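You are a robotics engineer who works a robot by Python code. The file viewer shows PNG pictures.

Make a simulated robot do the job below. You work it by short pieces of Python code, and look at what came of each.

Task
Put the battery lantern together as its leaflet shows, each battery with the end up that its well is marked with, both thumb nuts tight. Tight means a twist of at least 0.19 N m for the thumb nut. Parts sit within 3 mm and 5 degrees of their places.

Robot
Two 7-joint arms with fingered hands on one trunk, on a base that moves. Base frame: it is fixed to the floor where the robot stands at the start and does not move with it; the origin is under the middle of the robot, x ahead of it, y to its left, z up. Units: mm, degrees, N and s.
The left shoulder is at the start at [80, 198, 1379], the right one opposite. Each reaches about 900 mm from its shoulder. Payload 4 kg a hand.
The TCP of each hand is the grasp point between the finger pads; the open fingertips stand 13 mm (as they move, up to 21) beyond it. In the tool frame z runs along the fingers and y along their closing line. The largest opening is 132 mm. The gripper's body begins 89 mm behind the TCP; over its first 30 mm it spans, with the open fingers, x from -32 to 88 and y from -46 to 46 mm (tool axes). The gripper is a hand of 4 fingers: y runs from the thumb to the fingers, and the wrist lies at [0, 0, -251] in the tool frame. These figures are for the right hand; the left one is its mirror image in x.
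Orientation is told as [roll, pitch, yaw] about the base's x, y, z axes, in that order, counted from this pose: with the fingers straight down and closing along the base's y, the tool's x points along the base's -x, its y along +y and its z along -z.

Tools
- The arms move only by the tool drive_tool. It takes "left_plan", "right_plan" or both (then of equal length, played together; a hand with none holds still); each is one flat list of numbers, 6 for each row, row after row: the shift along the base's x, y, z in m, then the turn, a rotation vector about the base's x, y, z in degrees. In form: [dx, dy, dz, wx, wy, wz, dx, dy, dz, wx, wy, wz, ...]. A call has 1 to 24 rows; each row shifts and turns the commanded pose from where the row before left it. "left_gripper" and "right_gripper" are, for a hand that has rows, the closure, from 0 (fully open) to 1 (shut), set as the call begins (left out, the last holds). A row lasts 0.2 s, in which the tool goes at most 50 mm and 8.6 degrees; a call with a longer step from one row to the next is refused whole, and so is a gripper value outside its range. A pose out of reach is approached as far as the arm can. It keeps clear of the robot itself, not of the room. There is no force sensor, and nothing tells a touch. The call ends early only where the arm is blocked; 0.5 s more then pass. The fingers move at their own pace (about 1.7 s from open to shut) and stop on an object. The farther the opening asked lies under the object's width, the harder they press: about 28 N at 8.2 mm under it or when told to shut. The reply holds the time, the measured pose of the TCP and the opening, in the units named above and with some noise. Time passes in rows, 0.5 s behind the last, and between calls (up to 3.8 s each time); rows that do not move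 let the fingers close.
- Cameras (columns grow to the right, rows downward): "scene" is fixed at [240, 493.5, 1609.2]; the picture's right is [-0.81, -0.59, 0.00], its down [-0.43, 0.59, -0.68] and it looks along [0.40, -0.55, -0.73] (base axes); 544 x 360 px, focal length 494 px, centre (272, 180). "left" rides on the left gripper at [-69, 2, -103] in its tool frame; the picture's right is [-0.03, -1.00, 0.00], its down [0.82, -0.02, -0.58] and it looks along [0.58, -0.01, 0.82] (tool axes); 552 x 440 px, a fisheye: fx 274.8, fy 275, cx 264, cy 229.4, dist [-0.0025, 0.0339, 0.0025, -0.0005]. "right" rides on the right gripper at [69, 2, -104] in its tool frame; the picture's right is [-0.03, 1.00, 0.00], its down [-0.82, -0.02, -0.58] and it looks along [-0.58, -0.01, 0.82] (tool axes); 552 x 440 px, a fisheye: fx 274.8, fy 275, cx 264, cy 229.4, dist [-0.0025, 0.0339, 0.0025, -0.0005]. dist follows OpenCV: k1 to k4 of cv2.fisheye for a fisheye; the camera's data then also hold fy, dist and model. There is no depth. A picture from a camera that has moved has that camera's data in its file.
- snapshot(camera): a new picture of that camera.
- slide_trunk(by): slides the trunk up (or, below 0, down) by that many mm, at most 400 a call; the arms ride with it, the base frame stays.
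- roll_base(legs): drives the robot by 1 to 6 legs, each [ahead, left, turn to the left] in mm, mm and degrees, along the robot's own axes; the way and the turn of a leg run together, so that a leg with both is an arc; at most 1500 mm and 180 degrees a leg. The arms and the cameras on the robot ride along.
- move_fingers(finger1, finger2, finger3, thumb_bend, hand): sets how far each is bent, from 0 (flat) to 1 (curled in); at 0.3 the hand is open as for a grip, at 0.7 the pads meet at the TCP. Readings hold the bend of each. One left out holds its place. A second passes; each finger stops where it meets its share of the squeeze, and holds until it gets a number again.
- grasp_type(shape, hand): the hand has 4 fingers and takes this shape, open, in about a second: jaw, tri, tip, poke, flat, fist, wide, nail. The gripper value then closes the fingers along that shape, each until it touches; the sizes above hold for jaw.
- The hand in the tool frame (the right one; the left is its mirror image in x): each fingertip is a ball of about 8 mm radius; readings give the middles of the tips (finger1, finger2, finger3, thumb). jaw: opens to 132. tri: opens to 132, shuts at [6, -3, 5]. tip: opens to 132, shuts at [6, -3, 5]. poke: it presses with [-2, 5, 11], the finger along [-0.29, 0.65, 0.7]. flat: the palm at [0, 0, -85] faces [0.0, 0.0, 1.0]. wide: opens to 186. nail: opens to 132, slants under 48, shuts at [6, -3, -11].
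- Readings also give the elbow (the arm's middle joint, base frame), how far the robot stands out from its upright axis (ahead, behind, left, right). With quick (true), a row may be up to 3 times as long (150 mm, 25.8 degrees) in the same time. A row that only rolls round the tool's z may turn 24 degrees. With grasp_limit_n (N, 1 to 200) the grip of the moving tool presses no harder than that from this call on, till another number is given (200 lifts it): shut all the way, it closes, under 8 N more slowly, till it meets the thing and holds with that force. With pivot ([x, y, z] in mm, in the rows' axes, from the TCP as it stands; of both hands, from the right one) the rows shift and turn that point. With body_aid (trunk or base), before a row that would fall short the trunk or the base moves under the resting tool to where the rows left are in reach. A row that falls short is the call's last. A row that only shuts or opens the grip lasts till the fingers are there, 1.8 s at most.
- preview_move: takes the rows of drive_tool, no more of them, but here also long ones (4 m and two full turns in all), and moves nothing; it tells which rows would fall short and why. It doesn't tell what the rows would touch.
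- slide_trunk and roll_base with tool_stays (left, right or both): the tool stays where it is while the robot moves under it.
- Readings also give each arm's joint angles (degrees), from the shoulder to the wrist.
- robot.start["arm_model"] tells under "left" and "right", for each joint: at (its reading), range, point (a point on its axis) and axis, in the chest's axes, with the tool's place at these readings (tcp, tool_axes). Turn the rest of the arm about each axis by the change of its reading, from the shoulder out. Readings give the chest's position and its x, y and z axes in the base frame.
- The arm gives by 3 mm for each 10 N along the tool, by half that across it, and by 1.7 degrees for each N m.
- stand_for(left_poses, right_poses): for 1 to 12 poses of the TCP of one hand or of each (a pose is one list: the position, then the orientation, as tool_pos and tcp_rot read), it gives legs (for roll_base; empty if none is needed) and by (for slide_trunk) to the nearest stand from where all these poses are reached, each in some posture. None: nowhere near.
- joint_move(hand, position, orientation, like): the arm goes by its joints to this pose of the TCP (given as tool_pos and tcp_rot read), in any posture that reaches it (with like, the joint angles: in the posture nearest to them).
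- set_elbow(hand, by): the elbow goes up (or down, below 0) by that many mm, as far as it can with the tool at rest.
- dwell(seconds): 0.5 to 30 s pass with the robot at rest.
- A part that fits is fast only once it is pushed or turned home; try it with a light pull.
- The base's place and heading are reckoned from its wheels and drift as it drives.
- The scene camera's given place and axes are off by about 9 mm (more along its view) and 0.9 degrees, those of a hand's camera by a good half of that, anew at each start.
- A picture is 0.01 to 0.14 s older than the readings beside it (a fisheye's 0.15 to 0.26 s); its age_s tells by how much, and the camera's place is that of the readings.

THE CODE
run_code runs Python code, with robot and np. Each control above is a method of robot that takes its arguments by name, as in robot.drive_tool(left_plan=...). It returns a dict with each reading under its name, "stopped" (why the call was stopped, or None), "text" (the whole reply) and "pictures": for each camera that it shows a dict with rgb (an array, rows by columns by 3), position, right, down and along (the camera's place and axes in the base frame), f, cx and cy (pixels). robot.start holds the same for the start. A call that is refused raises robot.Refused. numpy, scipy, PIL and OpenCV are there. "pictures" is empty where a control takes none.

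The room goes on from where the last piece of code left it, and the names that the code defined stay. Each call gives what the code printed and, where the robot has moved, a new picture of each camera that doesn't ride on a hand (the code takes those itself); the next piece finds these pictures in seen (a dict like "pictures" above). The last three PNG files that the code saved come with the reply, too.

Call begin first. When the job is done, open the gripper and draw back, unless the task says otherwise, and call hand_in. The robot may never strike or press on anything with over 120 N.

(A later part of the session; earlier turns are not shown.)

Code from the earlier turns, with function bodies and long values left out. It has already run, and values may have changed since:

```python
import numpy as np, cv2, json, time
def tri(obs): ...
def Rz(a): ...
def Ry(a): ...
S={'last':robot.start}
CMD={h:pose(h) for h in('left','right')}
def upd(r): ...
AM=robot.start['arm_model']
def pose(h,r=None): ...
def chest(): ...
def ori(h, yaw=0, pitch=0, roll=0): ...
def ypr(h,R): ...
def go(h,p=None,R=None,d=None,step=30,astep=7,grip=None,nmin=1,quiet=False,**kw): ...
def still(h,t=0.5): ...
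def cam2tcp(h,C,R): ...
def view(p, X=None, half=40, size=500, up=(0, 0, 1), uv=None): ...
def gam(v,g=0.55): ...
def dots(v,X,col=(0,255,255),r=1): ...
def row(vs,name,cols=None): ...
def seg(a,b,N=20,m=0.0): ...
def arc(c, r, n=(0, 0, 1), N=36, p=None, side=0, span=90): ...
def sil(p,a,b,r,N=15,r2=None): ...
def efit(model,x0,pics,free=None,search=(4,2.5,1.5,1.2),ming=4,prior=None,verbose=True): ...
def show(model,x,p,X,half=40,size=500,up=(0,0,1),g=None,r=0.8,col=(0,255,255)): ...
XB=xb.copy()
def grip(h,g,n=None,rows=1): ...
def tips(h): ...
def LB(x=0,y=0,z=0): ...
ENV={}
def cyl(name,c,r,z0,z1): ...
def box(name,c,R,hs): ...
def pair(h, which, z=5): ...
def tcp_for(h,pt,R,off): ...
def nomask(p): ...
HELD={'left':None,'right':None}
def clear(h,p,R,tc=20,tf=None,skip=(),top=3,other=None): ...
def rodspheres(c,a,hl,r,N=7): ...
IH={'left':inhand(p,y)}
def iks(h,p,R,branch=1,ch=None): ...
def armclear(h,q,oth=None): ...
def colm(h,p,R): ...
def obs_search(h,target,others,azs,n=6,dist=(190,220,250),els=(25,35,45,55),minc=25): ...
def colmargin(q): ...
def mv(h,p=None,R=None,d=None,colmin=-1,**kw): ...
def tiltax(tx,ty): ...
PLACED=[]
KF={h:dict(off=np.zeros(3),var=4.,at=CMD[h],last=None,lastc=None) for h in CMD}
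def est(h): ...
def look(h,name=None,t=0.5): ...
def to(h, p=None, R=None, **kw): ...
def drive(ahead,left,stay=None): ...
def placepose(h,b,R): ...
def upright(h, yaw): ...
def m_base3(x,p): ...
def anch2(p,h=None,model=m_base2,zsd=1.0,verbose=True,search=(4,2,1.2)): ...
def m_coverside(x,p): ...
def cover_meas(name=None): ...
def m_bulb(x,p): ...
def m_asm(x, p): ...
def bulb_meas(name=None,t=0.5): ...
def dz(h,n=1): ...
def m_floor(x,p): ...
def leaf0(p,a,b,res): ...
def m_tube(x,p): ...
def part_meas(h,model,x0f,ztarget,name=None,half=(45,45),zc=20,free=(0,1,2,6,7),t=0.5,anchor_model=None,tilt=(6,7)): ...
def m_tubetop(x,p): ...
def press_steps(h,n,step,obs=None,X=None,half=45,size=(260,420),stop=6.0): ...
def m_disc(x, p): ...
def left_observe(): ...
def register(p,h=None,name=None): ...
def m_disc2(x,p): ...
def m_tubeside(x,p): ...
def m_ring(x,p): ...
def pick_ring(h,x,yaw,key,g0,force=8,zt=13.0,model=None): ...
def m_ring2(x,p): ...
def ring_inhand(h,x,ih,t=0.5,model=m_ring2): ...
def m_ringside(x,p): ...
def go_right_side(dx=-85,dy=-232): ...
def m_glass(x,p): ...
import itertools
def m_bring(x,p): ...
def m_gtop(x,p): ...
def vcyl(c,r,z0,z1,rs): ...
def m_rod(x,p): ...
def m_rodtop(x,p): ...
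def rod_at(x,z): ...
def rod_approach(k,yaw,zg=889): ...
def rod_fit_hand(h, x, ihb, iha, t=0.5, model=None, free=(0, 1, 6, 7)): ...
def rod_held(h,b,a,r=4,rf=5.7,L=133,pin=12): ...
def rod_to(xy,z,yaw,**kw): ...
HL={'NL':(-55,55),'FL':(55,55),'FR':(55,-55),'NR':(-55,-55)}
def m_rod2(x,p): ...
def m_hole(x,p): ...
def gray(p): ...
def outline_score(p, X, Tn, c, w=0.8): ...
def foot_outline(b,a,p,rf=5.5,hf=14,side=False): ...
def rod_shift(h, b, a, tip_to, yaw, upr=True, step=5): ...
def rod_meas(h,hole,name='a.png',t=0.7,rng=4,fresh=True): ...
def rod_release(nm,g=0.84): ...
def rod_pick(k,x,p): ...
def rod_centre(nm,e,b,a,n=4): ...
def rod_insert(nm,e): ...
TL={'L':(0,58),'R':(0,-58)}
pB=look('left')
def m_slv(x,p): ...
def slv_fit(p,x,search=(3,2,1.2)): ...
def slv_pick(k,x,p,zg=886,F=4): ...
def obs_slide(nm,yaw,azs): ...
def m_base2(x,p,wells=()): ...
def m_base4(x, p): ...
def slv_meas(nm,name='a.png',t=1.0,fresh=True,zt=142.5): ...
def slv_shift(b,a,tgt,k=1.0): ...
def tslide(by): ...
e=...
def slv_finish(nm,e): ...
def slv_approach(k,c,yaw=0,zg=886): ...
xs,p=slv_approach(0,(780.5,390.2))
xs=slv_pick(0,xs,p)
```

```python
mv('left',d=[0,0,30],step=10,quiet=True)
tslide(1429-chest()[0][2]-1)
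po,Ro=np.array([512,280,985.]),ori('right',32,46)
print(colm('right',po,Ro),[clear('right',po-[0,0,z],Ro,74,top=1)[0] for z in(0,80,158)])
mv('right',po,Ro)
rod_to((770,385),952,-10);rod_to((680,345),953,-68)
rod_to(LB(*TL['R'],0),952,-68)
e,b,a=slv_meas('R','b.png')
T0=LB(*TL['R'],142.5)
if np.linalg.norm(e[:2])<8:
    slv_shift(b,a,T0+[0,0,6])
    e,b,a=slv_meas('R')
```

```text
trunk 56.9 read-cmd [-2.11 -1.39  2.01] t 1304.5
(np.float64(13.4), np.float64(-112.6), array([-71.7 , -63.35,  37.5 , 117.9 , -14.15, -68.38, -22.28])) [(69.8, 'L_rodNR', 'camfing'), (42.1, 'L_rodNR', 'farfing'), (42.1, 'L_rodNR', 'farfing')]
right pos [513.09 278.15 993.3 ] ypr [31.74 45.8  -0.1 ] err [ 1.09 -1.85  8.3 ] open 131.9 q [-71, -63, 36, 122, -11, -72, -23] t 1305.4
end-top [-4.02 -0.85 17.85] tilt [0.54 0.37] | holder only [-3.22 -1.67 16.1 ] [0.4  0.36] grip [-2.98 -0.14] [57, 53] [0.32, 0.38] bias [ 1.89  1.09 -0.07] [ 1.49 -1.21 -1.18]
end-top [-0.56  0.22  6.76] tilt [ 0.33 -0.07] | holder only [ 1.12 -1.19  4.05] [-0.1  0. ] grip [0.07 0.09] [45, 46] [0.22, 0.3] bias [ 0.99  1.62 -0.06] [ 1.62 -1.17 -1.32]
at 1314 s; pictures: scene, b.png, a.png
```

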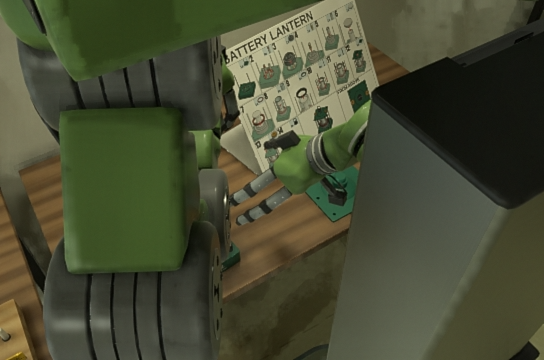

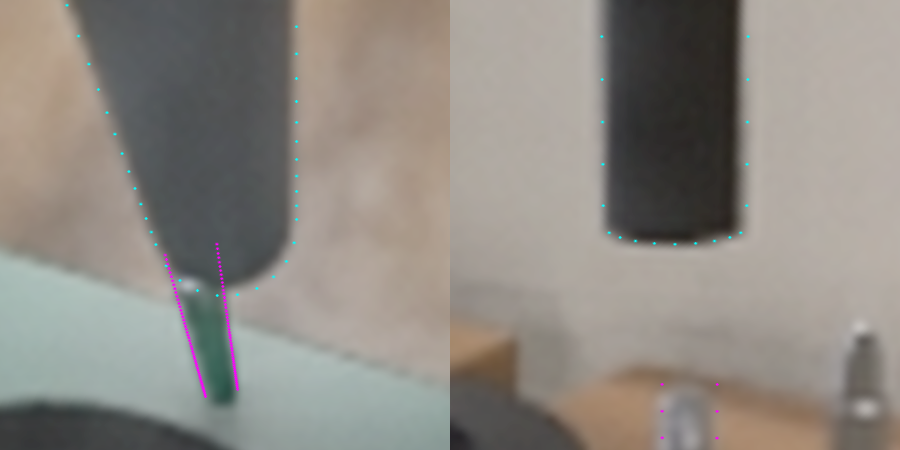

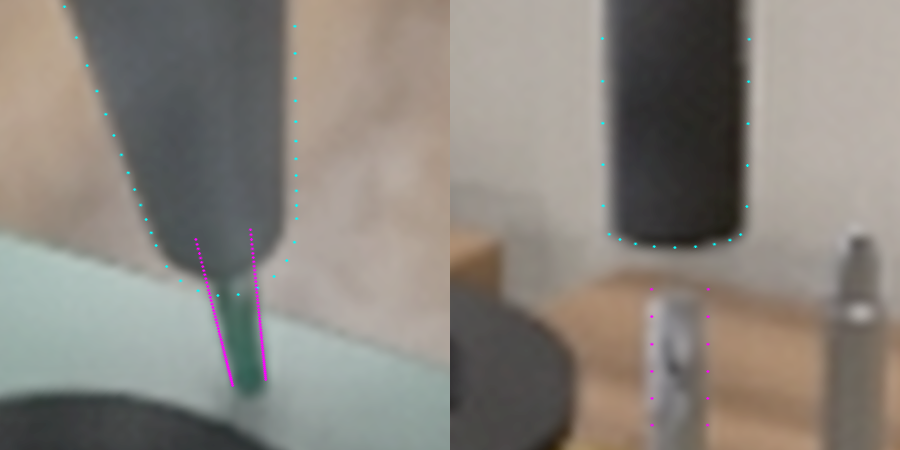

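```python
def tslide(by):
    z0=chest()[0][2];upd(robot.slide_trunk(by=by));dz_=chest()[0][2]-z0
    if S['last']['stopped']: print('STOP',S['last']['stopped'])
    for h in CMD:
        CMD[h]=(CMD[h][0]+[0,0,by if abs(dz_-by)<5 else dz_],CMD[h][1]);KF[h]['at']=CMD[h];KF[h]['last']=pose(h)[0];KF[h]['lastc']=None
    print('trunk',round(dz_,1),'read-cmd',pose('left')[0]-CMD['left'][0],'t',S['last']['time_s'])
def recmd():
    # take the filtered true pose as the commanded one
    for h in CMD:
        p_,R_=est(h);CMD[h]=(p_,CMD[h][1]);KF[h]['off']=np.zeros(3);KF[h]['at']=CMD[h]
recmd()
go('left',d=[-0.45,-0.2,0],step=1,quiet=True)
e,b,a=slv_meas('R',None)
tslide(-10);e,b,a=slv_meas('R','b.png',t=0.5)
if e[2]<-1.5 and np.linalg.norm(e[:2])<1.5:
    tslide(-12);e,b,a=slv_meas('R',t=0.5)
```

```text
end-top [-0.48  0.26  6.71] tilt [ 0.31 -0.09] | holder only [ 1.12 -1.07  4.03] [-0.07 -0.03] grip [0.12 0.1 ] [46, 46] [0.22, 0.31] bias [ 0.5   1.37 -0.04] [ 1.6  -1.18 -1.28]
trunk -9.5 read-cmd [0.29 0.7  0.4 ] t 1316.4
end-top [-0.26  0.69 -3.25] tilt [0.18 0.04] | holder only [ 1.04 -0.35 -5.86] [-0.07 -0.04] grip [0.08 0.76] [54, 53] [0.3, 0.46] bias [ 0.46  0.82 -0.04] [ 1.61 -0.89 -1.26]
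trunk -10.7 read-cmd [-1.37 -0.8  -0.7 ] t 1317.7
end-top [  0.48   0.15 -15.43] tilt [-0.68  0.08] | holder only [  1.27  -0.67 -18.19] [-0.66 -0.15] grip [-0.82  0.29] [58, 52] [0.39, 0.24] bias [ 1.16  1.23 -0.01] [ 1.16 -1.2  -0.84]
at 1318 s; pictures: scene, b.png, a.png
```

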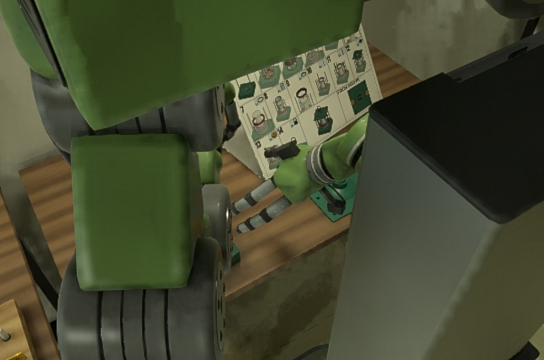

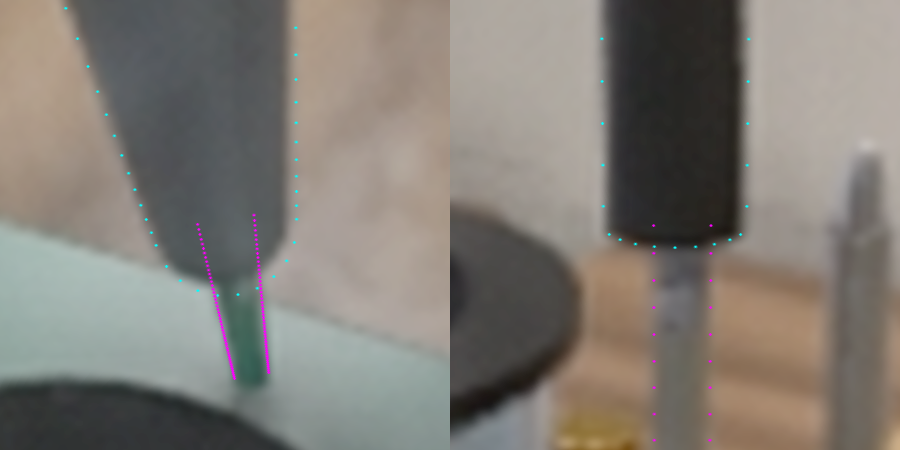

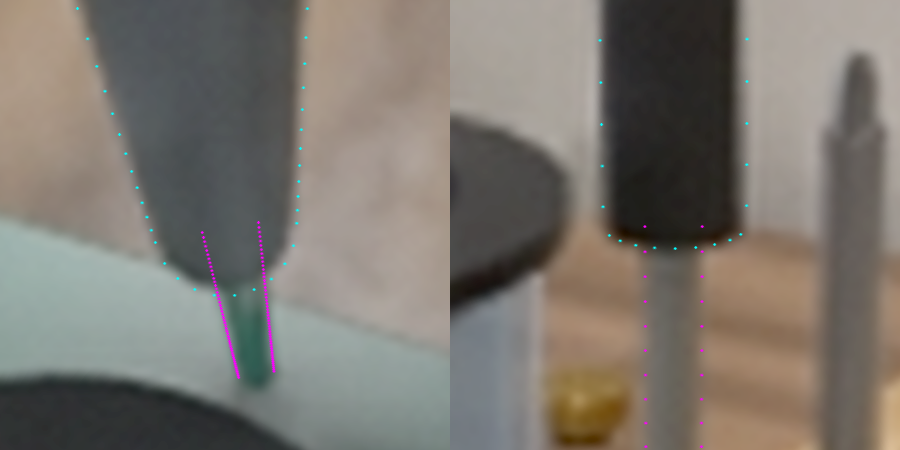

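```python
for k in range(3):
    z=e[2];print([clear(h,CMD[h][0]-[0,0,40],CMD[h][1],tc=np.abs(tips(h)[:,1]).max(),top=1,skip=['held','tieR']) for h in CMD])
    tslide(-40);e,b,a=slv_meas('R',t=0.5)
    if abs(e[2]-z+40)>3 or np.linalg.norm(e[:2])>1.6: print('odd');break
```

```text
[[(63.6, 'L_rodFR', 'camfing')], [(41.6, 'L_rodNR', 'farfing')]]
trunk -39.9 read-cmd [-1.4   0.37 -0.2 ] t 1319.3
end-top [  0.45  -0.53 -55.28] tilt [-0.79  0.99] | holder only [  1.15  -1.16 -58.14] [-0.73  0.66] grip [-1.08  1.37] [58, 49] [0.28, 0.3] bias [ 1.17  0.71 -0.07] [ 1.43 -1.35 -0.64]
[[(29.0, 'L_bring', 'camfing')], [(40.9, 'L_rodNR', 'farfing')]]
trunk -38.6 read-cmd [ 0.62 -0.14 -0.4 ] t 1321.0
end-top [  0.77  -0.31 -95.56] tilt [-0.57  0.53] | holder only [  1.02  -1.02 -98.28] [-0.32  0.28] grip [-0.33  0.71] [56, 54] [0.24, 0.23] bias [0.92 1.14 0.01] [ 1.54 -1.22 -0.7 ]
[[(8.9, 'L_bring', 'camfing')], [(40.9, 'L_rodNR', 'farfing')]]
trunk -41.4 read-cmd [-0.58  1.01  0.5 ] t 1322.6
end-top [   0.22    0.2  -135.73] tilt [-0.22  0.05] | holder only [   0.27    0.02 -138.1 ] [-0.01 -0.32] grip [-0.19  0.3 ] [40, 52] [0.33, 0.36] bias [ 0.96  1.41 -0.09] [-0.66 -1.84  0.35]
at 1323 s; pictures: scene, a.png
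```

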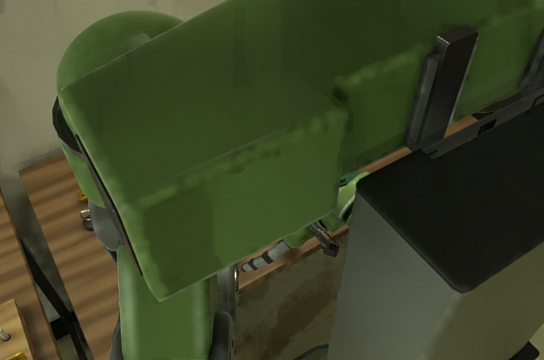

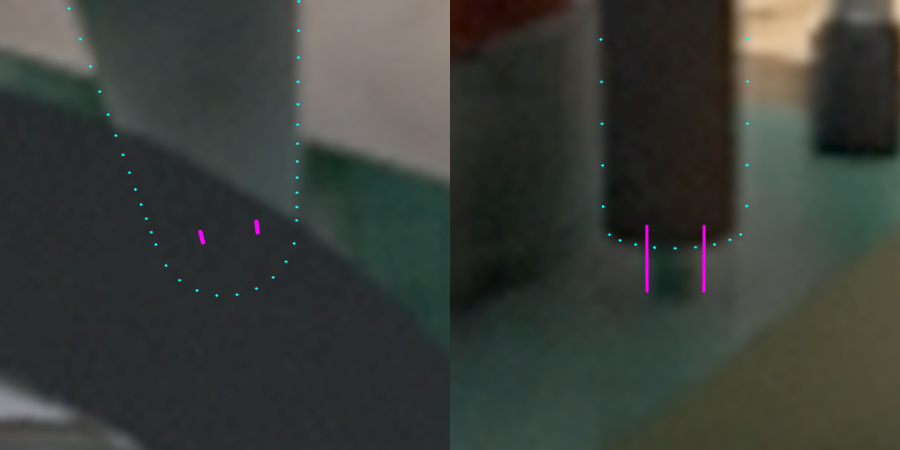

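```python
slv_finish('R',e)
```

```text
trunk -5.6 read-cmd [-0.7   0.21  0.07] t 1323.9
[(5.5, 'L_rodFR', 'camfing'), (9.2, 'L_bring', 'camfing')]
[[-17.7, 18.5, 4.8], [18.1, 17.7, 4.8], [17.7, -18.4, 4.2], [-18.1, -18.2, 4.1]]
trunk 17.4 read-cmd [-1.89 -0.58  0.87] t 1327.1
trunk 47.4 read-cmd [-0.27 -0.05  0.37] t 1328.3
at 1329 s; pictures: scene, a.png
```

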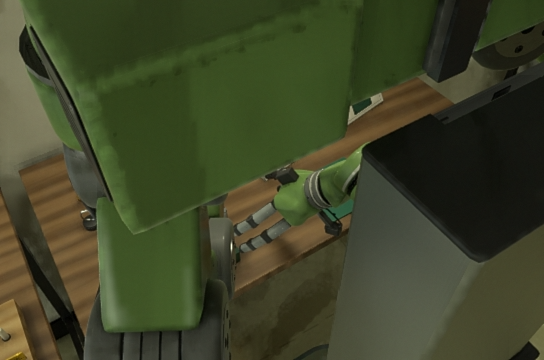

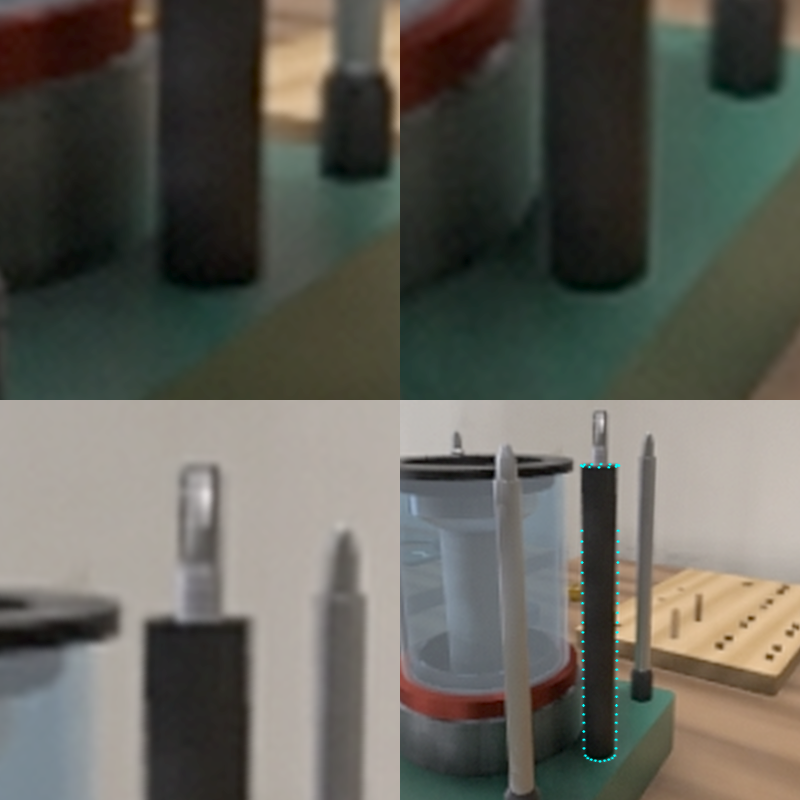

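```python
tslide(50);recmd()
mv('left',[660,380,1020],[-60,0],quiet=True);mv('left',[720,480,1000],[-80,0],quiet=True)
mv('right',[540,200,940],[20,25],quiet=True)
for pp in([560,28,900],[560,28,805],[560,28,860],[560,100,960]):
    print(pp,[ (yaw,[None if v is None else np.round(v).tolist() for v in colm('right',np.array(pp,float),ori('right',yaw))]) for yaw in(0,)])
mv('right',[560,120,900],[-60,12],quiet=True)
pA=look('right')
mv('right',[570,60,880],[0,0],quiet=True)
pB=look('right')
row([gam(view(pA,[560,28,775],100,600),0.7),gam(view(pB,[560,28,775],100,600),0.7)],'a.png')
```

```text
trunk 52.5 read-cmd [0.74 0.66 0.07] t 1330.0
[560, 28, 900] [(0, [23.0, 30.0, [11.0, -58.0, 72.0, 86.0, 44.0, -124.0, -58.0]])]
[560, 28, 805] [(0, [36.0, 30.0, [11.0, -54.0, 68.0, 70.0, 31.0, -101.0, -70.0]])]
[560, 28, 860] [(0, [30.0, 30.0, [11.0, -55.0, 68.0, 81.0, 38.0, -115.0, -63.0]])]
[560, 100, 960] [(0, [13.0, -12.0, [-6.0, -56.0, 71.0, 96.0, 59.0, -147.0, -25.0]])]
Traceback (most recent call last):
  File "code226", line 8, in <module>
    mv('right',[570,60,880],[0,0],quiet=True)
    ~~^^^^^^^^^^^^^^^^^^^^^^^^^^^^^^^^^^^^^^^
  File "code72", line 12, in mv
    if len(q) and colmargin(q).min()<colmin: raise RuntimeError('column %s at %.2f'%(q[colmargin(q).argmin()].round(),s))
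                                             ^^^^^^^^^^^^^^^^^^^^^^^^^^^^^^^^^^^^^^^^^^^^^^^^^^^^^^^^^^^^^^^^^^^^^^^^^^^^
RuntimeError: column [   4.  -64.   85.   72.   37. -112.  -57.] at 1.00
at 1337 s; pictures: scene
```

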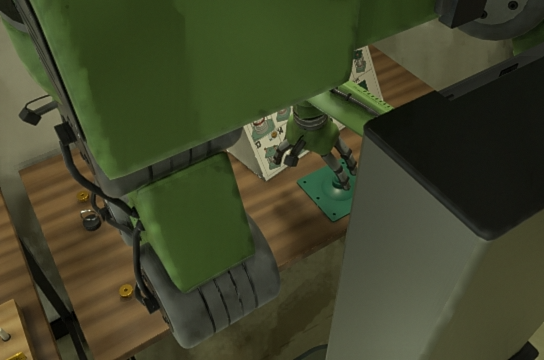

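```python
row([gam(view(pA,[560,28,775],100,600),0.7)],'c.png')
mv('right',[560,140,920],[-30,5],quiet=True)
drive(0,-52)
mv('left',[680,470,1000],[-95,10],quiet=True)
pl=look('left');register(pl,'left','b.png');print(chest()[0])
mv('right',[570,40,900],[0,0],quiet=True)
pB=look('right')
mv('right',[585,30,870],[50,10],quiet=True)
pA=look('right')
row([gam(view(pA,[560,28,775],100,600),0.7),gam(view(pB,[560,28,775],100,600),0.7)],'a.png')
```

```text
chest [ 243.94  220.64 1377.9 ] []
seen [587.07 393.44 796.5    7.26] score 48
[ 241.58  222.64 1380.4 ]
Traceback (most recent call last):
  File "code227", line 8, in <module>
    mv('right',[585,30,870],[50,10],quiet=True)
    ~~^^^^^^^^^^^^^^^^^^^^^^^^^^^^^^^^^^^^^^^^^
  File "code72", line 12, in mv
    if len(q) and colmargin(q).min()<colmin: raise RuntimeError('column %s at %.2f'%(q[colmargin(q).argmin()].round(),s))
                                             ^^^^^^^^^^^^^^^^^^^^^^^^^^^^^^^^^^^^^^^^^^^^^^^^^^^^^^^^^^^^^^^^^^^^^^^^^^^^
RuntimeError: column [   4.  -64.   81.   73.   38. -102. -102.] at 0.80
at 1345 s; pictures: scene, c.png, b.png
```

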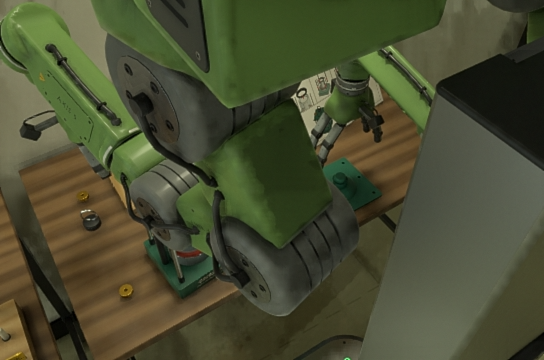

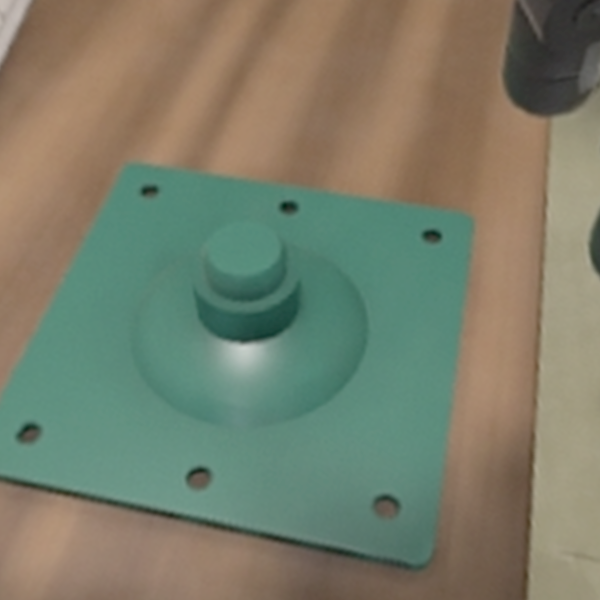

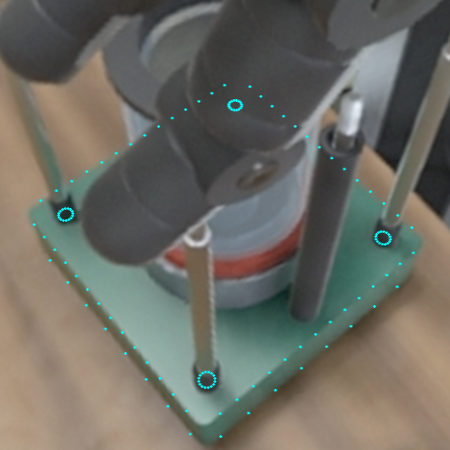

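```python
mv('right',[590,75,865],[-45,18],quiet=True)
pA=look('right')
def m_plate(x,p):
    # x: centre of the underside, yaw, thickness, hole radius, tilt x, tilt y, knob r1, top of r1, knob r2, top of r2, half side
    c=np.array(x[:3]);a=tiltax(x[6],x[7]);ex=Rz(x[3])[:,0];ex=ex-a*(ex@a);ex/=np.linalg.norm(ex);R=np.stack([ex,np.cross(a,ex),a],1);t=x[4];hs=x[12];L=[]
    above=(p['position']-c)@a>25
    if above:
        for u,v in list(HL.values())+list(TL.values()): L.append(arc(c+R@[u,v,t],x[5],a,10,p,1,85))
    for k in range(4):
        Rk=R@Rz(90*k);front=(p['position']-XP0[:3])@Rz(XP0[3]+90*k)[:,0]>hs
        if front: L.append(seg(c+Rk@[hs,-60,0],c+Rk@[hs,60,0],14))
        if (above and not front) or (front and not above): L.append(seg(c+Rk@[hs,-60,t],c+Rk@[hs,60,t],14))
    if above: L+=[arc(c+a*x[9],x[8],a,12,p,1,85),arc(c+a*x[11],x[10],a,16)]+sil(p,c+a*(x[9]-9),c+a*(x[9]-1),x[8],4)
    return L
va=view(pA,[560,28,775],100,600);vb=view(pB,[560,28,775],100,600)
row([gam(va,0.7),gam(vb,0.7)],'a.png')
```

```text
at 1348 s; pictures: scene, a.png
```

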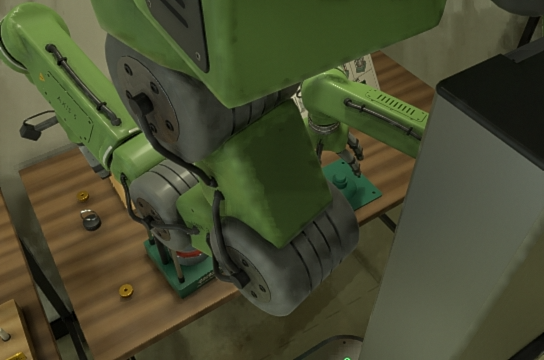

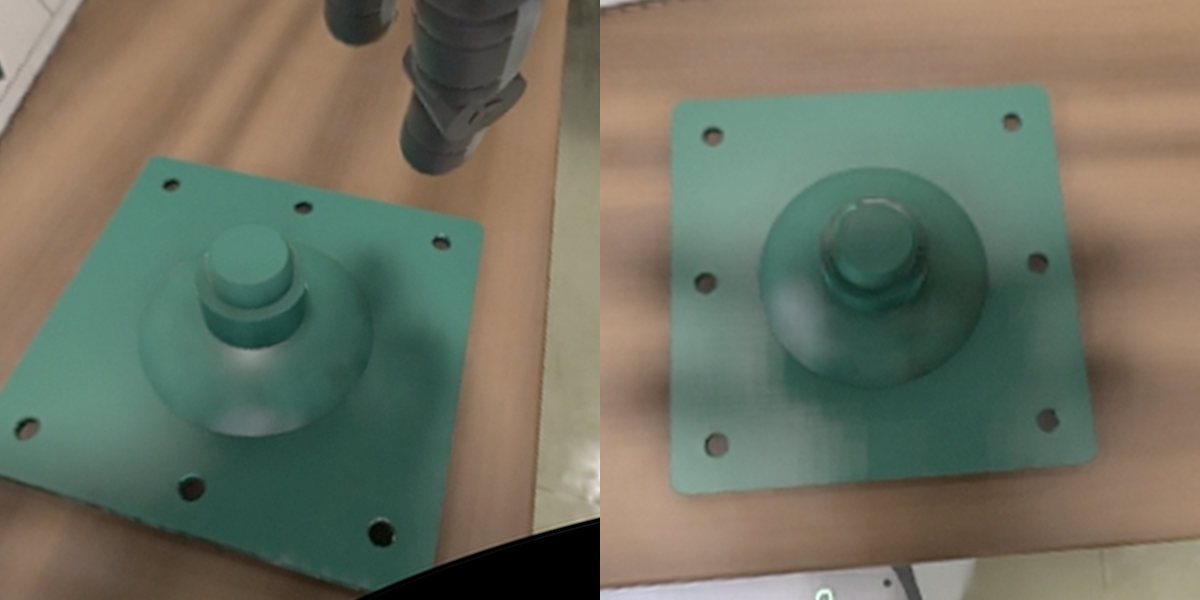

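```python
va=view(pA,[560,28,775],100,600);vb=view(pB,[560,28,775],100,600)
P={'FL':((27,428),(113,135)),'L':((191,488),(105,283)),'NL':((381,533),(117,444)),'FR':((171,185),(411,122)),'R':((303,208),(438,263)),'NR':((441,243),(447,420)),'top':((250,257),(273,235))}
Q={k:tri([(va,*a),(vb,*b)]) for k,(a,b) in P.items()}
for k,v in Q.items(): print(k,v)
c=np.mean([Q[k][0] for k in HL],0);d=Q['FL'][0]+Q['FR'][0]-Q['NL'][0]-Q['NR'][0];yw=np.degrees(np.arctan2(d[1],d[0]));zt=Q['top'][0][2]
XP0=np.array([c[0],c[1],760,yw,c[2]-760,3.5,0,0,16,zt-760-11,12,zt-760,70]);print(XP0)
xp=efit(m_plate,XP0,[pA,pB],free=[0,1,2,3,4,5,8,9,10,11,12],search=(4,2.5,1.5,1.2),prior={2:(760,1)})
row([show(m_plate,xp,pA,xp[:3]+[0,0,15],95,650,g=0.7),show(m_plate,xp,pB,xp[:3]+[0,0,15],95,650,g=0.7)],'a.png')
```

```text
FL (array([628.16,  91.83, 764.47]), [0.15510101887125058, 0.15510101887118585])
L (array([572.26,  94.44, 764.77]), [0.3704557327516373, 0.3704557327516912])
NL (array([517.05,  90.48, 764.04]), [0.13925895954916587, 0.1392589595491837])
FR (array([628.8 , -18.52, 764.83]), [0.26236972135472536, 0.26236972135485703])
R (array([573.84, -23.01, 763.61]), [0.26048584939236624, 0.2604858493922423])
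NR (array([518.3 , -19.69, 764.83]), [0.18823640857616225, 0.1882364085763052])
top (array([573.1 ,  36.21, 802.43]), [0.4749627903900745, 0.47496279039010014])
[573.08  36.02 760.     0.65   4.54   3.5    0.     0.    16.    31.43  12.    42.43  70.  ]
fit [572.8   35.98 763.32   0.64   2.03   3.65   0.     0.    16.85  30.07  11.22  40.48  70.03] | sd [0.06 0.06 0.6  0.05 0.69 0.08 0.12 0.68 0.11 0.63 0.1 ] | med [0.25, 0.26] n [146, 148]
at 1348 s; pictures: a.png
```

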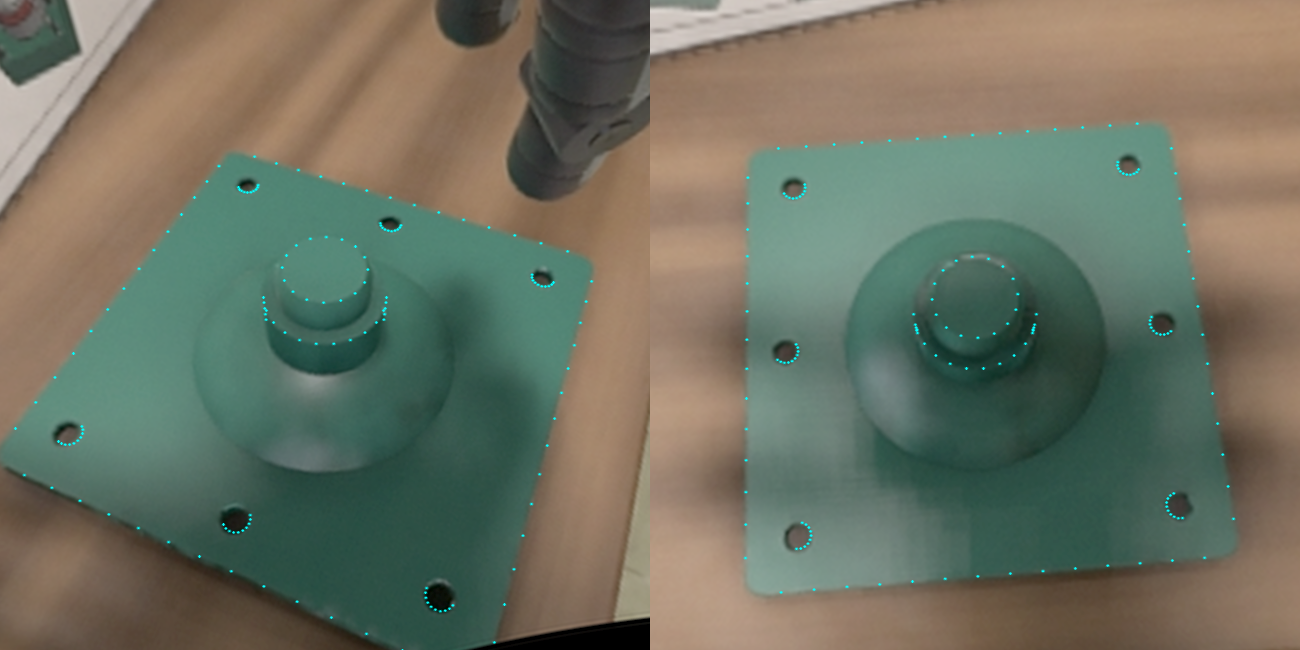

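```python
xp[2]=760;xp[4]=5;xp[9]=33.3;xp[11]=43.7;XP0=xp.copy()
box('plate',[xp[0],xp[1],762.5],Rz(xp[3]),[70,70,2.5]);cyl('plateknob',xp,17,760,804);cyl('platedome',xp,30,760,774)
R=ori('right',xp[3]+90);print(colm('right',np.r_[xp[:2],792],R),colm('right',np.r_[xp[:2],850],R))
mv('right',[xp[0],xp[1]+8,860],[20,0],quiet=True)
grip('right',0.65)
to('right',[xp[0],xp[1],850],R,quiet=True)
def plate_fit(p,x,free=(0,1,2,3),search=(4,2,1.2),prior=None):
    x=efit(m_plate,x,[nomask(p)],free=list(free),search=search,prior=prior,verbose=False);o=S['fit']['obs'][0]
    t,Rt=p['tcp'];print('plate',x[[0,1,2,3,6,7]],'in tool',Rt.T@(x[:3]-t),'n',o[3].sum(),np.median(abs(S['fit']['e'][0][o[3]])).round(2));return x
p1=look('right');x=plate_fit(p1,xp)
to('right',[x[0],x[1],812],R,step=10,quiet=True,skip=['plateknob'])
p2=look('right');x=plate_fit(p2,x)
to('right',[x[0],x[1],x[2]+32.5],R,step=5,quiet=True,skip=['plateknob','platedome'],minc=2)
p3=look('right');x=plate_fit(p3,x);print(tips('right').tolist())
row([show(m_plate,x,p2,x[:3]+[0,0,15],95,600,g=0.7),show(m_plate,x,p3,x[:3]+[0,0,15],95,600,g=0.7)],'a.png')
```

```text
(np.float64(32.4), np.float64(-3.0), array([  -2.7 ,  -50.92,   69.94,   61.03,   29.01,  -95.89, -148.85])) (np.float64(34.5), np.float64(-2.2), array([  -2.7 ,  -54.45,   71.69,   72.81,   35.31, -109.53, -142.55]))
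plate [572.44  36.14 760.9    0.54   0.     0.  ] in tool [-0.07  0.53 89.13] n 133 0.23
plate [573.04  36.6  760.74   0.7    0.     0.  ] in tool [-1.04 -0.48 50.9 ] n 115 0.33
plate [572.58  36.41 760.4    0.61   0.     0.  ] in tool [ 0.32  0.63 33.03] n 115 0.27
[[18.5, 31.3, 4.9], [-18.2, 30.4, 5.3], [-18.0, -30.1, 5.7], [17.7, -31.3, 5.0]]
at 1359 s; pictures: scene, a.png
```

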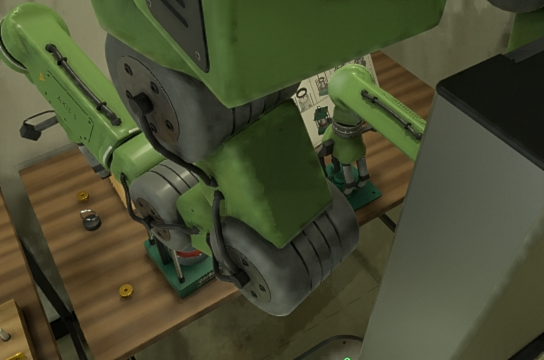

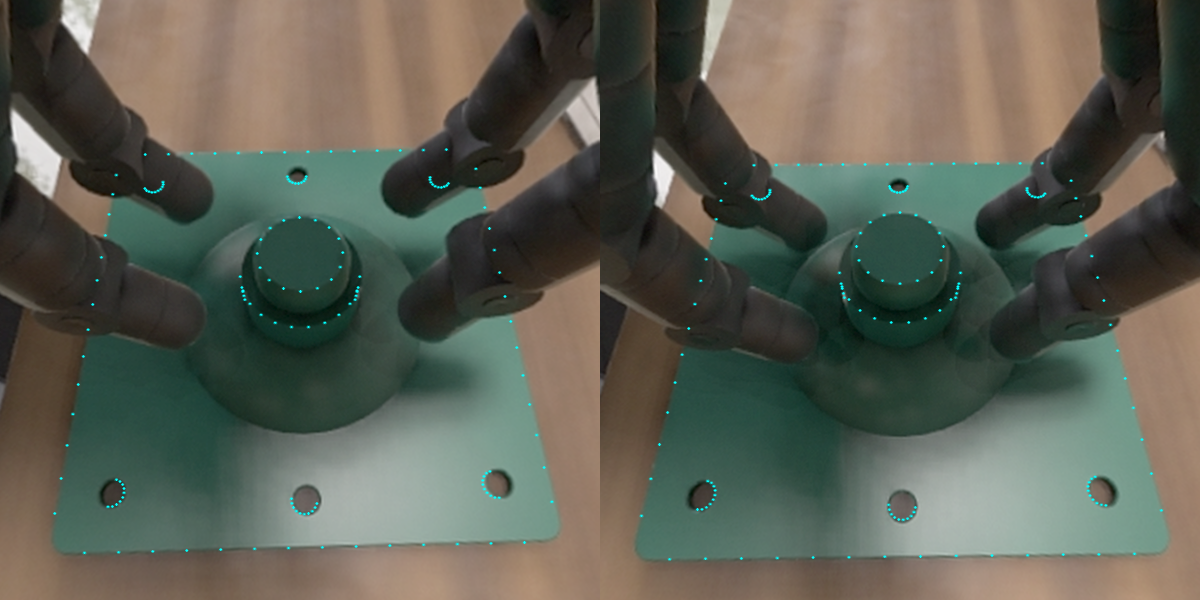

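```python
go('right',d=[0,0,-1],step=1,quiet=True)
grip('right',1,10);print(tips('right').tolist())
def plate_inhand(t=0.5):
    p=look('right',t=t);t_,Rt=p['tcp'];x=xp.copy();x[:3]=t_+Rt@IH['right'][0];x[6:8]=np.degrees((Rt@IH['right'][1])[:2]);x[3]=ypr('right',Rt)[0]-S['pyaw'];XP0[:]=x
    x=plate_fit(p,x,free=(0,1,2,3,6,7),search=(4,2,1.2))
    IH['right']=(Rt.T@(x[:3]-t_),Rt.T@tiltax(x[6],x[7]));S['pyaw']=ypr('right',Rt)[0]-x[3];print('  axis',np.degrees(IH['right'][1][:2]),'yaw diff',round(S['pyaw'],2),'tips',np.abs(tips('right')[:,:2]).mean(0))
    return p,x
IH['right']=(np.array([0.3,0.6,32.]),np.array([0,0,-1.]));S['pyaw']=90
p4,x=plate_inhand()
go('right',d=[0,0,10],step=2,quiet=True)
p5,x=plate_inhand();p5,x=plate_inhand(4)
row([show(m_plate,x,p5,x[:3]+[0,0,15],95,650,g=0.7)],'a.png')
```

```text
[[18.9, 18.2, 5.3], [-18.0, 13.4, 4.8], [-17.8, -12.3, 5.5], [18.3, -16.6, 4.8]]
plate [573.17  36.13 760.75   0.53  -0.31  -0.16] in tool [ 0.87  0.02 31.59] n 121 0.25
  axis [-0.04  0.21] yaw diff 90.03 tips [18.02 10.92]
plate [573.66  36.22 769.8    0.8    0.7   -0.92] in tool [ 0.57 -0.52 32.79] n 56 0.34
  axis [ 0.73 -0.8 ] yaw diff 89.76 tips [18.38  9.15]
plate [573.34  36.4  769.59   2.21   1.19  -1.  ] in tool [ 0.38 -0.2  33.  ] n 50 0.24
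  axis [ 0.81 -1.28] yaw diff 88.35 tips [18.38  9.15]
at 1368 s; pictures: scene, a.png
```

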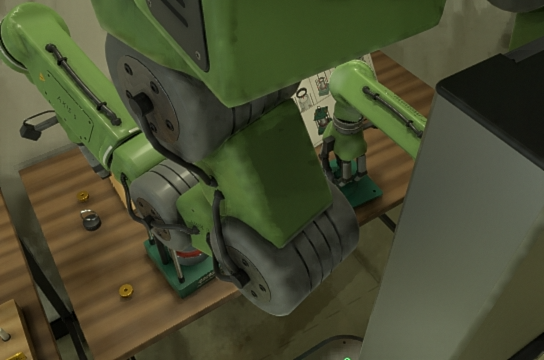

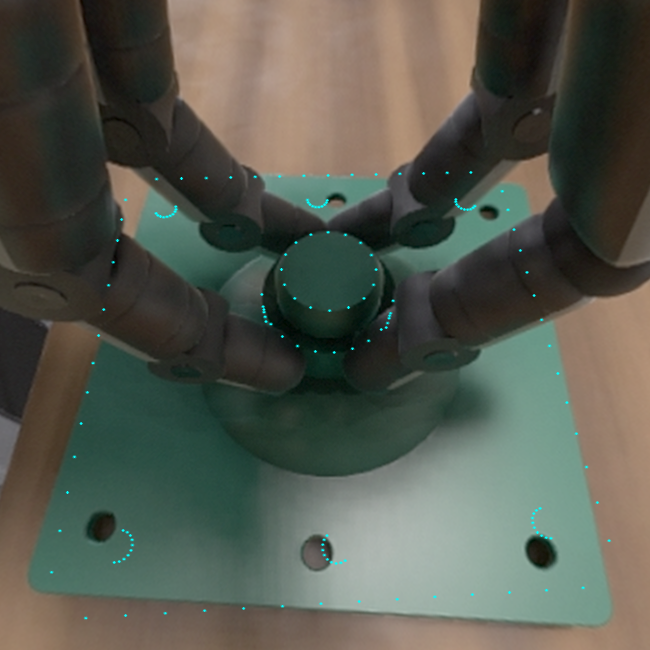

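```python
print(tips('right').tolist(),S['last']['right_opening'] if 'right_opening' in S['last'] else '')
best_=None
for dy in(-9,-7,-5,5,7,9):
    x0=x.copy();x0[3]=0.6+dy;x0[6:8]=0;x1=efit(m_plate,x0,[nomask(p5)],free=[0,1,2,3,6,7],search=(5,3,2,1.2),verbose=False);o=S['fit']['obs'][0];sc=(o[2]*(abs(S['fit']['e'][0])<0.6)).sum()
    if best_ is None or sc>best_[0]: best_=(sc,x1)
x=best_[1];t_,Rt=p5['tcp'];IH['right']=(Rt.T@(x[:3]-t_),Rt.T@tiltax(x[6],x[7]));S['pyaw']=ypr('right',Rt)[0]-x[3];print(best_[0],x,IH['right'],S['pyaw'])
p6,x=plate_inhand(3);p6,x=plate_inhand(5);print(tips('right').tolist())
row([show(m_plate,x,p6,x[:3]+[0,0,15],95,600,g=0.7),gam(view(p6,x[:3]+[0,0,28],35,600),0.6)],'a.png')
```

```text
[[17.7, 13.0, 3.6], [-18.8, 5.6, 2.4], [-18.1, -6.7, 2.9], [18.9, -11.3, 3.9]] 10.1
94.02044824949402 [574.57  35.23 771.01  -3.69   5.     3.65  -0.08  -0.51  16.85  33.3   11.22  43.7   70.03] (array([ 1.56, -1.41, 31.58]), array([ 0.01, -0.  , -1.  ])) 94.25409175366906
plate [574.58  35.25 771.03  -3.7   -0.03  -0.49] in tool [ 1.54 -1.43 31.55] n 116 0.26
  axis [ 0.29 -0.06] yaw diff 94.26 tips [18.38  9.15]
plate [574.59  35.21 770.99  -3.68  -0.05  -0.52] in tool [ 1.58 -1.44 31.6 ] n 115 0.23
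  axis [ 0.32 -0.04] yaw diff 94.24 tips [18.38  9.15]
[[17.7, 13.0, 3.6], [-18.8, 5.6, 2.4], [-18.1, -6.7, 2.9], [18.9, -11.3, 3.9]]
at 1376 s; pictures: scene, a.png
```

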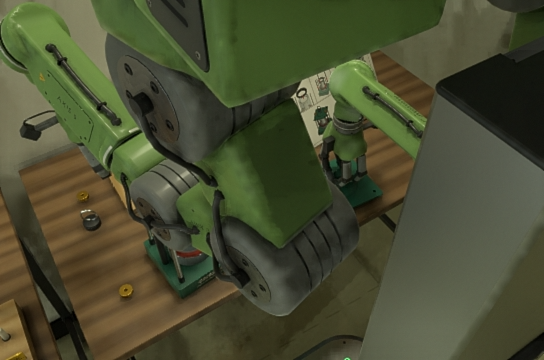

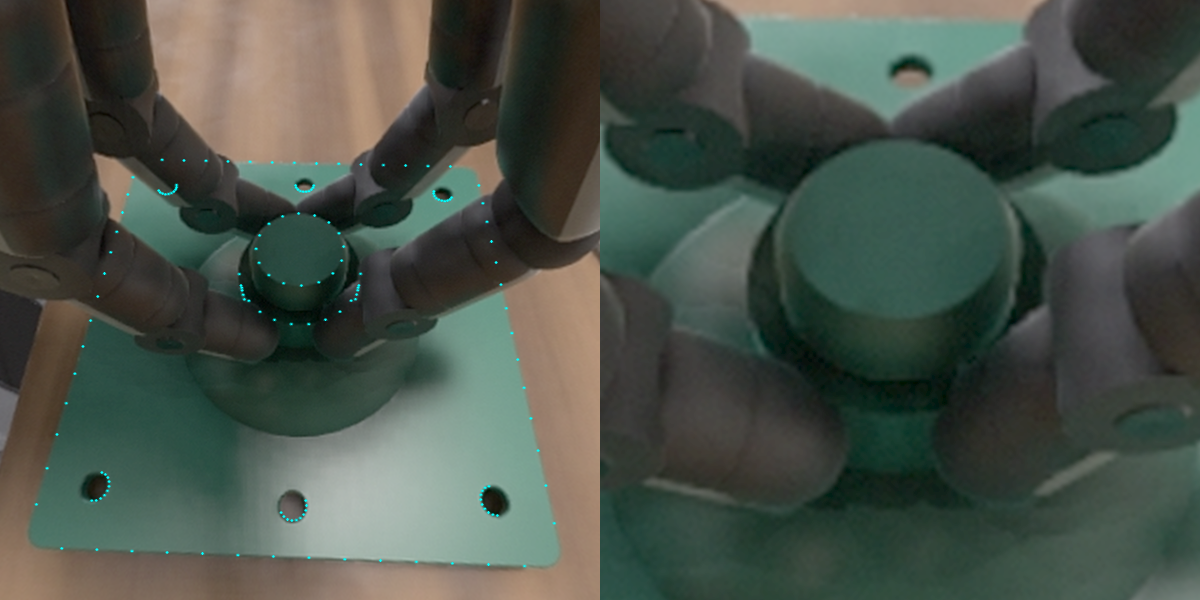

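```python
def plate_held():
    b,a=IH['right'];R0_=ori('right',0);ex=R0_.T@Rz(-S['pyaw'])[:,0];ex-=a*(ex@a);ey=np.cross(a,ex)
    g=np.linspace(-67.5,67.5,19);HELD['right']=np.array([[*(b+ex*u+ey*v+a*2.5),2.6] for u in g for v in g])
plate_held()
for k in('plate','plateknob','platedome'): del ENV[k]
mv('right',d=[0,15,60],step=10,quiet=True)
p6,x=plate_inhand(1)
mv('right',[590,120,990],step=15,quiet=True)
p6,x=plate_inhand(1)
RC=upright('right',XB[3]+S['pyaw']);pp=placepose('right',LB(0,0,150),RC);print(pp,colm('right',pp,RC),chest()[0])
res=obs_search('left',LB(0,58,140),[(pp,RC,12,12)],azs=(-130,-115,-100,-85,-70,-55,-40),n=12,dist=(190,220,250,280),els=(-6,0,6),minc=22)
```

```text
plate [574.39  50.54 831.41  -3.63  -0.19  -0.42] in tool [ 1.53 -1.43 31.77] n 110 0.26
  axis [0.22 0.19] yaw diff 94.19 tips [18.27  8.97]
plate [590.48 115.22 957.16  -4.1   -0.47  -0.66] in tool [ 1.63 -1.44 31.5 ] n 118 0.32
  axis [0.46 0.38] yaw diff 94.66 tips [18.27  8.97]
[584.21 395.1  978.  ] (np.float64(28.4), np.float64(0.0), array([ -54.61,   -4.99,   71.49,   37.55,   48.25, -132.06,  -88.53])) [ 241.16  220.66 1391.5 ]
at 1382 s; pictures: scene
```

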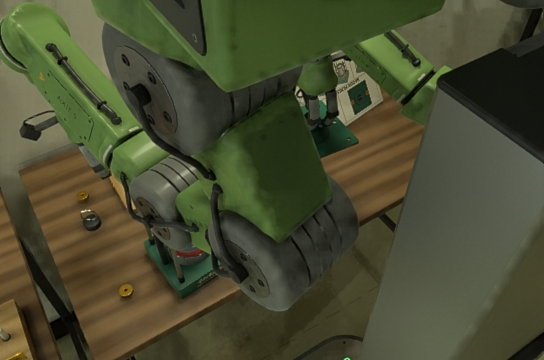

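```python
def obs_search2(h,target,others,azs,dist,els,offs=(-12,0,12),minc=22,n=10,ch=None):
    res=[];rg=np.array(AM[h]['range'])
    for az,el,D,off in itertools.product(azs,els,dist,offs):
        dv=Rz(az)@Ry(el)@np.array([1.,0,0]);R=ori(h,az,54.7-(el-off));p=cam2tcp(h,target-dv*D,R)
        q,m=iks(h,p,R,-1,ch);mm=np.minimum(q-rg[:,0],rg[:,1]-q).min(1) if len(q) else np.zeros(0);q=q[mm>0]
        if not len(q) or mm.max()<7: continue
        cm=colmargin(q).min()
        if cm<1: continue
        c=min(clear(h,p,R,74,other=o,top=1)[0] for o in others)
        if c[0]<minc: continue
        q0=q[np.argmin(abs(q[:,2]-70))];a=armclear(h,q0) if ch is None else (99,)
        if a[0]<minc: continue
        res.append((D,el,p.round().tolist(),[az,round(54.7-(el-off))],round(float(mm.max())),round(float(cm)),c,a,q0.round().tolist()))
    res.sort(key=lambda a:a[0])
    for a in res[:n]: print(a)
    return res
for ch in(None,np.array([241,265,1391.])):
    print(ch);res=obs_search2('left',LB(0,58,138),[(pp,RC,12,12)],azs=(-130,-115,-100,-85,-70,-55,-40,-20,0),dist=(190,220,250,280),els=(0,6),ch=ch)
```

```text
None
(190, 0, [596.0, 531.0, 904.0], [-100, 43], 9, 27, (41.7, 'right:held', 'farfing'), (161.7, 'L_rodNL', 'arm'), [42.0, -14.0, 68.0, 30.0, 98.0, -159.0, -157.0])
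(250, 0, [569.0, 592.0, 904.0], [-85, 43], 9, 16, (71.9, 'ntable', 'camfing'), (127.7, 'nrod', 'arm'), [56.0, -14.0, 68.0, 29.0, 96.0, -157.0, -158.0])
(280, 0, [567.0, 622.0, 904.0], [-85, 43], 9, 32, (61.3, 'ntable', 'camfing'), (106.5, 'nrod', 'arm'), [58.0, -7.0, 69.0, 17.0, 88.0, -150.0, -168.0])
(280, 6, [567.0, 624.0, 922.0], [-85, 37], 8, 15, (79.9, 'ntable', 'camfing'), (136.7, 'nrod', 'arm'), [57.0, -13.0, 69.0, 34.0, 97.0, -162.0, -153.0])
[ 241.  265. 1391.]
(190, 6, [595.0, 527.0, 936.0], [-100, 49], 7, 2, (25.9, 'right:held', 'farfing'), (99,), [39.0, -22.0, 82.0, 22.0, 106.0, -162.0, -150.0])
(220, 0, [601.0, 560.0, 904.0], [-100, 43], 9, 21, (65.5, 'right:held', 'farfing'), (99,), [40.0, -16.0, 70.0, 30.0, 96.0, -156.0, -158.0])
(250, 0, [606.0, 590.0, 904.0], [-100, 43], 9, 47, (70.0, 'ntable', 'camfing'), (99,), [43.0, -9.0, 72.0, 17.0, 88.0, -150.0, -168.0])
(250, 6, [607.0, 592.0, 919.0], [-100, 37], 8, 21, (82.8, 'ntable', 'camfing'), (99,), [41.0, -15.0, 69.0, 35.0, 97.0, -162.0, -153.0])
at 1382 s; pictures: none, as the robot has not moved
```

```python
grip('left',0)
mv('left',[690,560,975],[-98,22],quiet=True);mv('left',[640,570,920],[-99,38],quiet=True);mv('left',[598,545,903],[-99,42])
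RC=upright('right',XB[3]+S['pyaw'])
to('right',placepose('right',LB(0,-130,160),RC),RC,step=15,quiet=True)
p6,x=plate_inhand(0.5)
RC=upright('right',XB[3]+S['pyaw'])
to('right',placepose('right',LB(0,0,158),RC),RC,step=12)
p6,x=plate_inhand(1);pl=look('left',t=0)
va=show(m_plate,x,p6,x[:3]+[0,-30,5],85,(800,600),g=0.7);vb=show(m_plate,x,pl,LB(0,20,135),90,(800,400),g=0.7)
row([va],'a.png');row([vb],'b.png')
```

```text
left pos [599.88 541.92 904.3 ] ypr [-98.64  41.9    0.1 ] err [ 1.88 -3.08  1.3 ] open 130.1 q [43, -13, 67, 29, 95, -157, -159] t 1387.3
plate [602.56 264.28 958.3    6.95  -0.04   0.37] in tool [ 2.   -1.44 31.59] n 118 0.27
  axis [0.23 0.46] yaw diff 94.71 tips [18.27  8.97]
right pos [582.79 396.78 986.2 ] ypr [101.66  -0.     0.3 ] err [-0.9  -1.08  0.67] open 10.0 q [-54, -3, 64, 48, 53, -139, -83] t 1393.4
plate [585.52 393.05 954.49   7.08  -0.1   -0.4 ] in tool [ 2.03 -1.56 31.49] n 113 0.24
  axis [0.27 0.48] yaw diff 94.58 tips [18.27  8.97]
at 1394 s; pictures: scene, a.png, b.png
```

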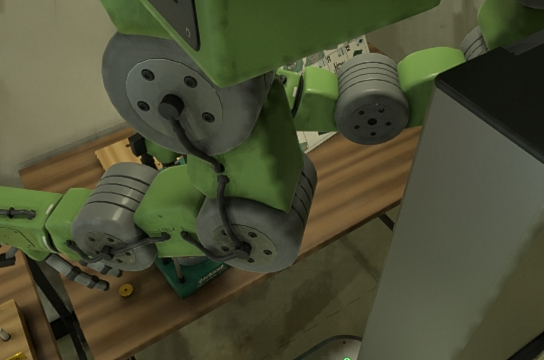

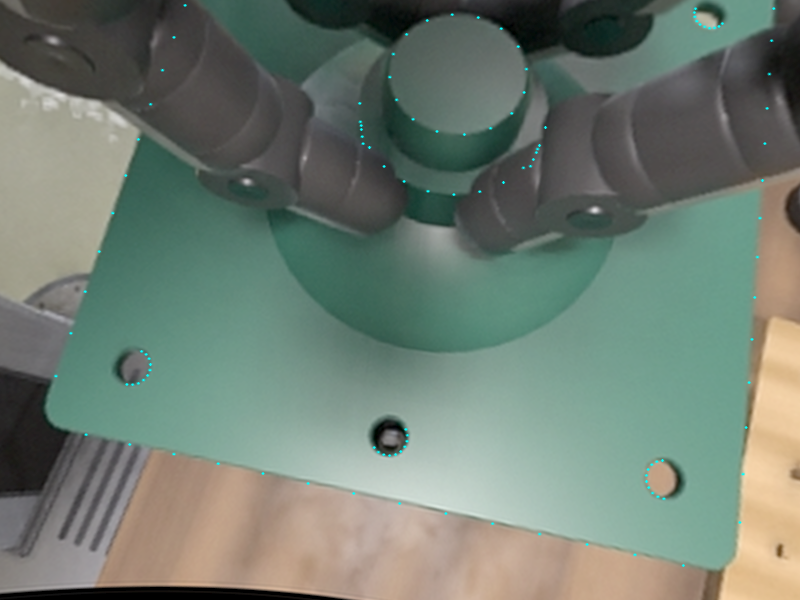

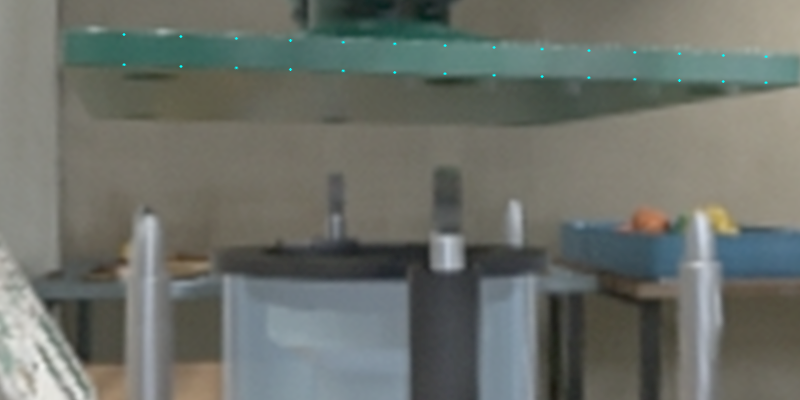

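```python
go('right',d=[0,0,-11],step=3,quiet=True)
def plate_views(name='a.png',t=1):
    p,x=plate_inhand(t);pl=look('left',t=0);c=x[:3];R=Rz(x[3]);a=tiltax(x[6],x[7])
    P=lambda u,v,z:c+R@[u,v,0]-[0,0,a[:2]@(R@[u,v,0])[:2]]+a*z
    vs=[]
    for u,v in((-55,-55),(0,-58),(55,-55)):
        w=gam(view(p,P(u,v,5),8,400,up=Rz(XB[3])[:,1]),0.7);dots(w,arc(P(u,v,5),3.65,N=16)[0],r=0.8)
        dots(w,np.r_[P(u,v,0)[:2],XB[2]+(142.5 if u==0 else 132.5)],(255,0,255),2);vs.append(w)
    for u,v in((55,55),(0,58),(-55,55)):
        w=gam(view(pl,LB(u,v,140),14,400),0.7);dots(w,arc(P(u,v,0),4.5,N=12)[0],r=0.8);vs.append(w)
    row(vs,name,cols=3);S['pv']=vs
    return p,pl,x
p,pl,x=plate_views()
print(x[:3]-LB(),x[3]-XB[3])
```

```text
plate [586.07 393.34 943.5    7.11  -0.11  -0.38] in tool [ 2.02 -1.53 31.51] n 118 0.25
  axis [0.25 0.48] yaw diff 94.55 tips [18.27  8.97]
[  0.27  -0.16 147.  ] 0.2077982005596546
at 1397 s; pictures: scene, a.png
```

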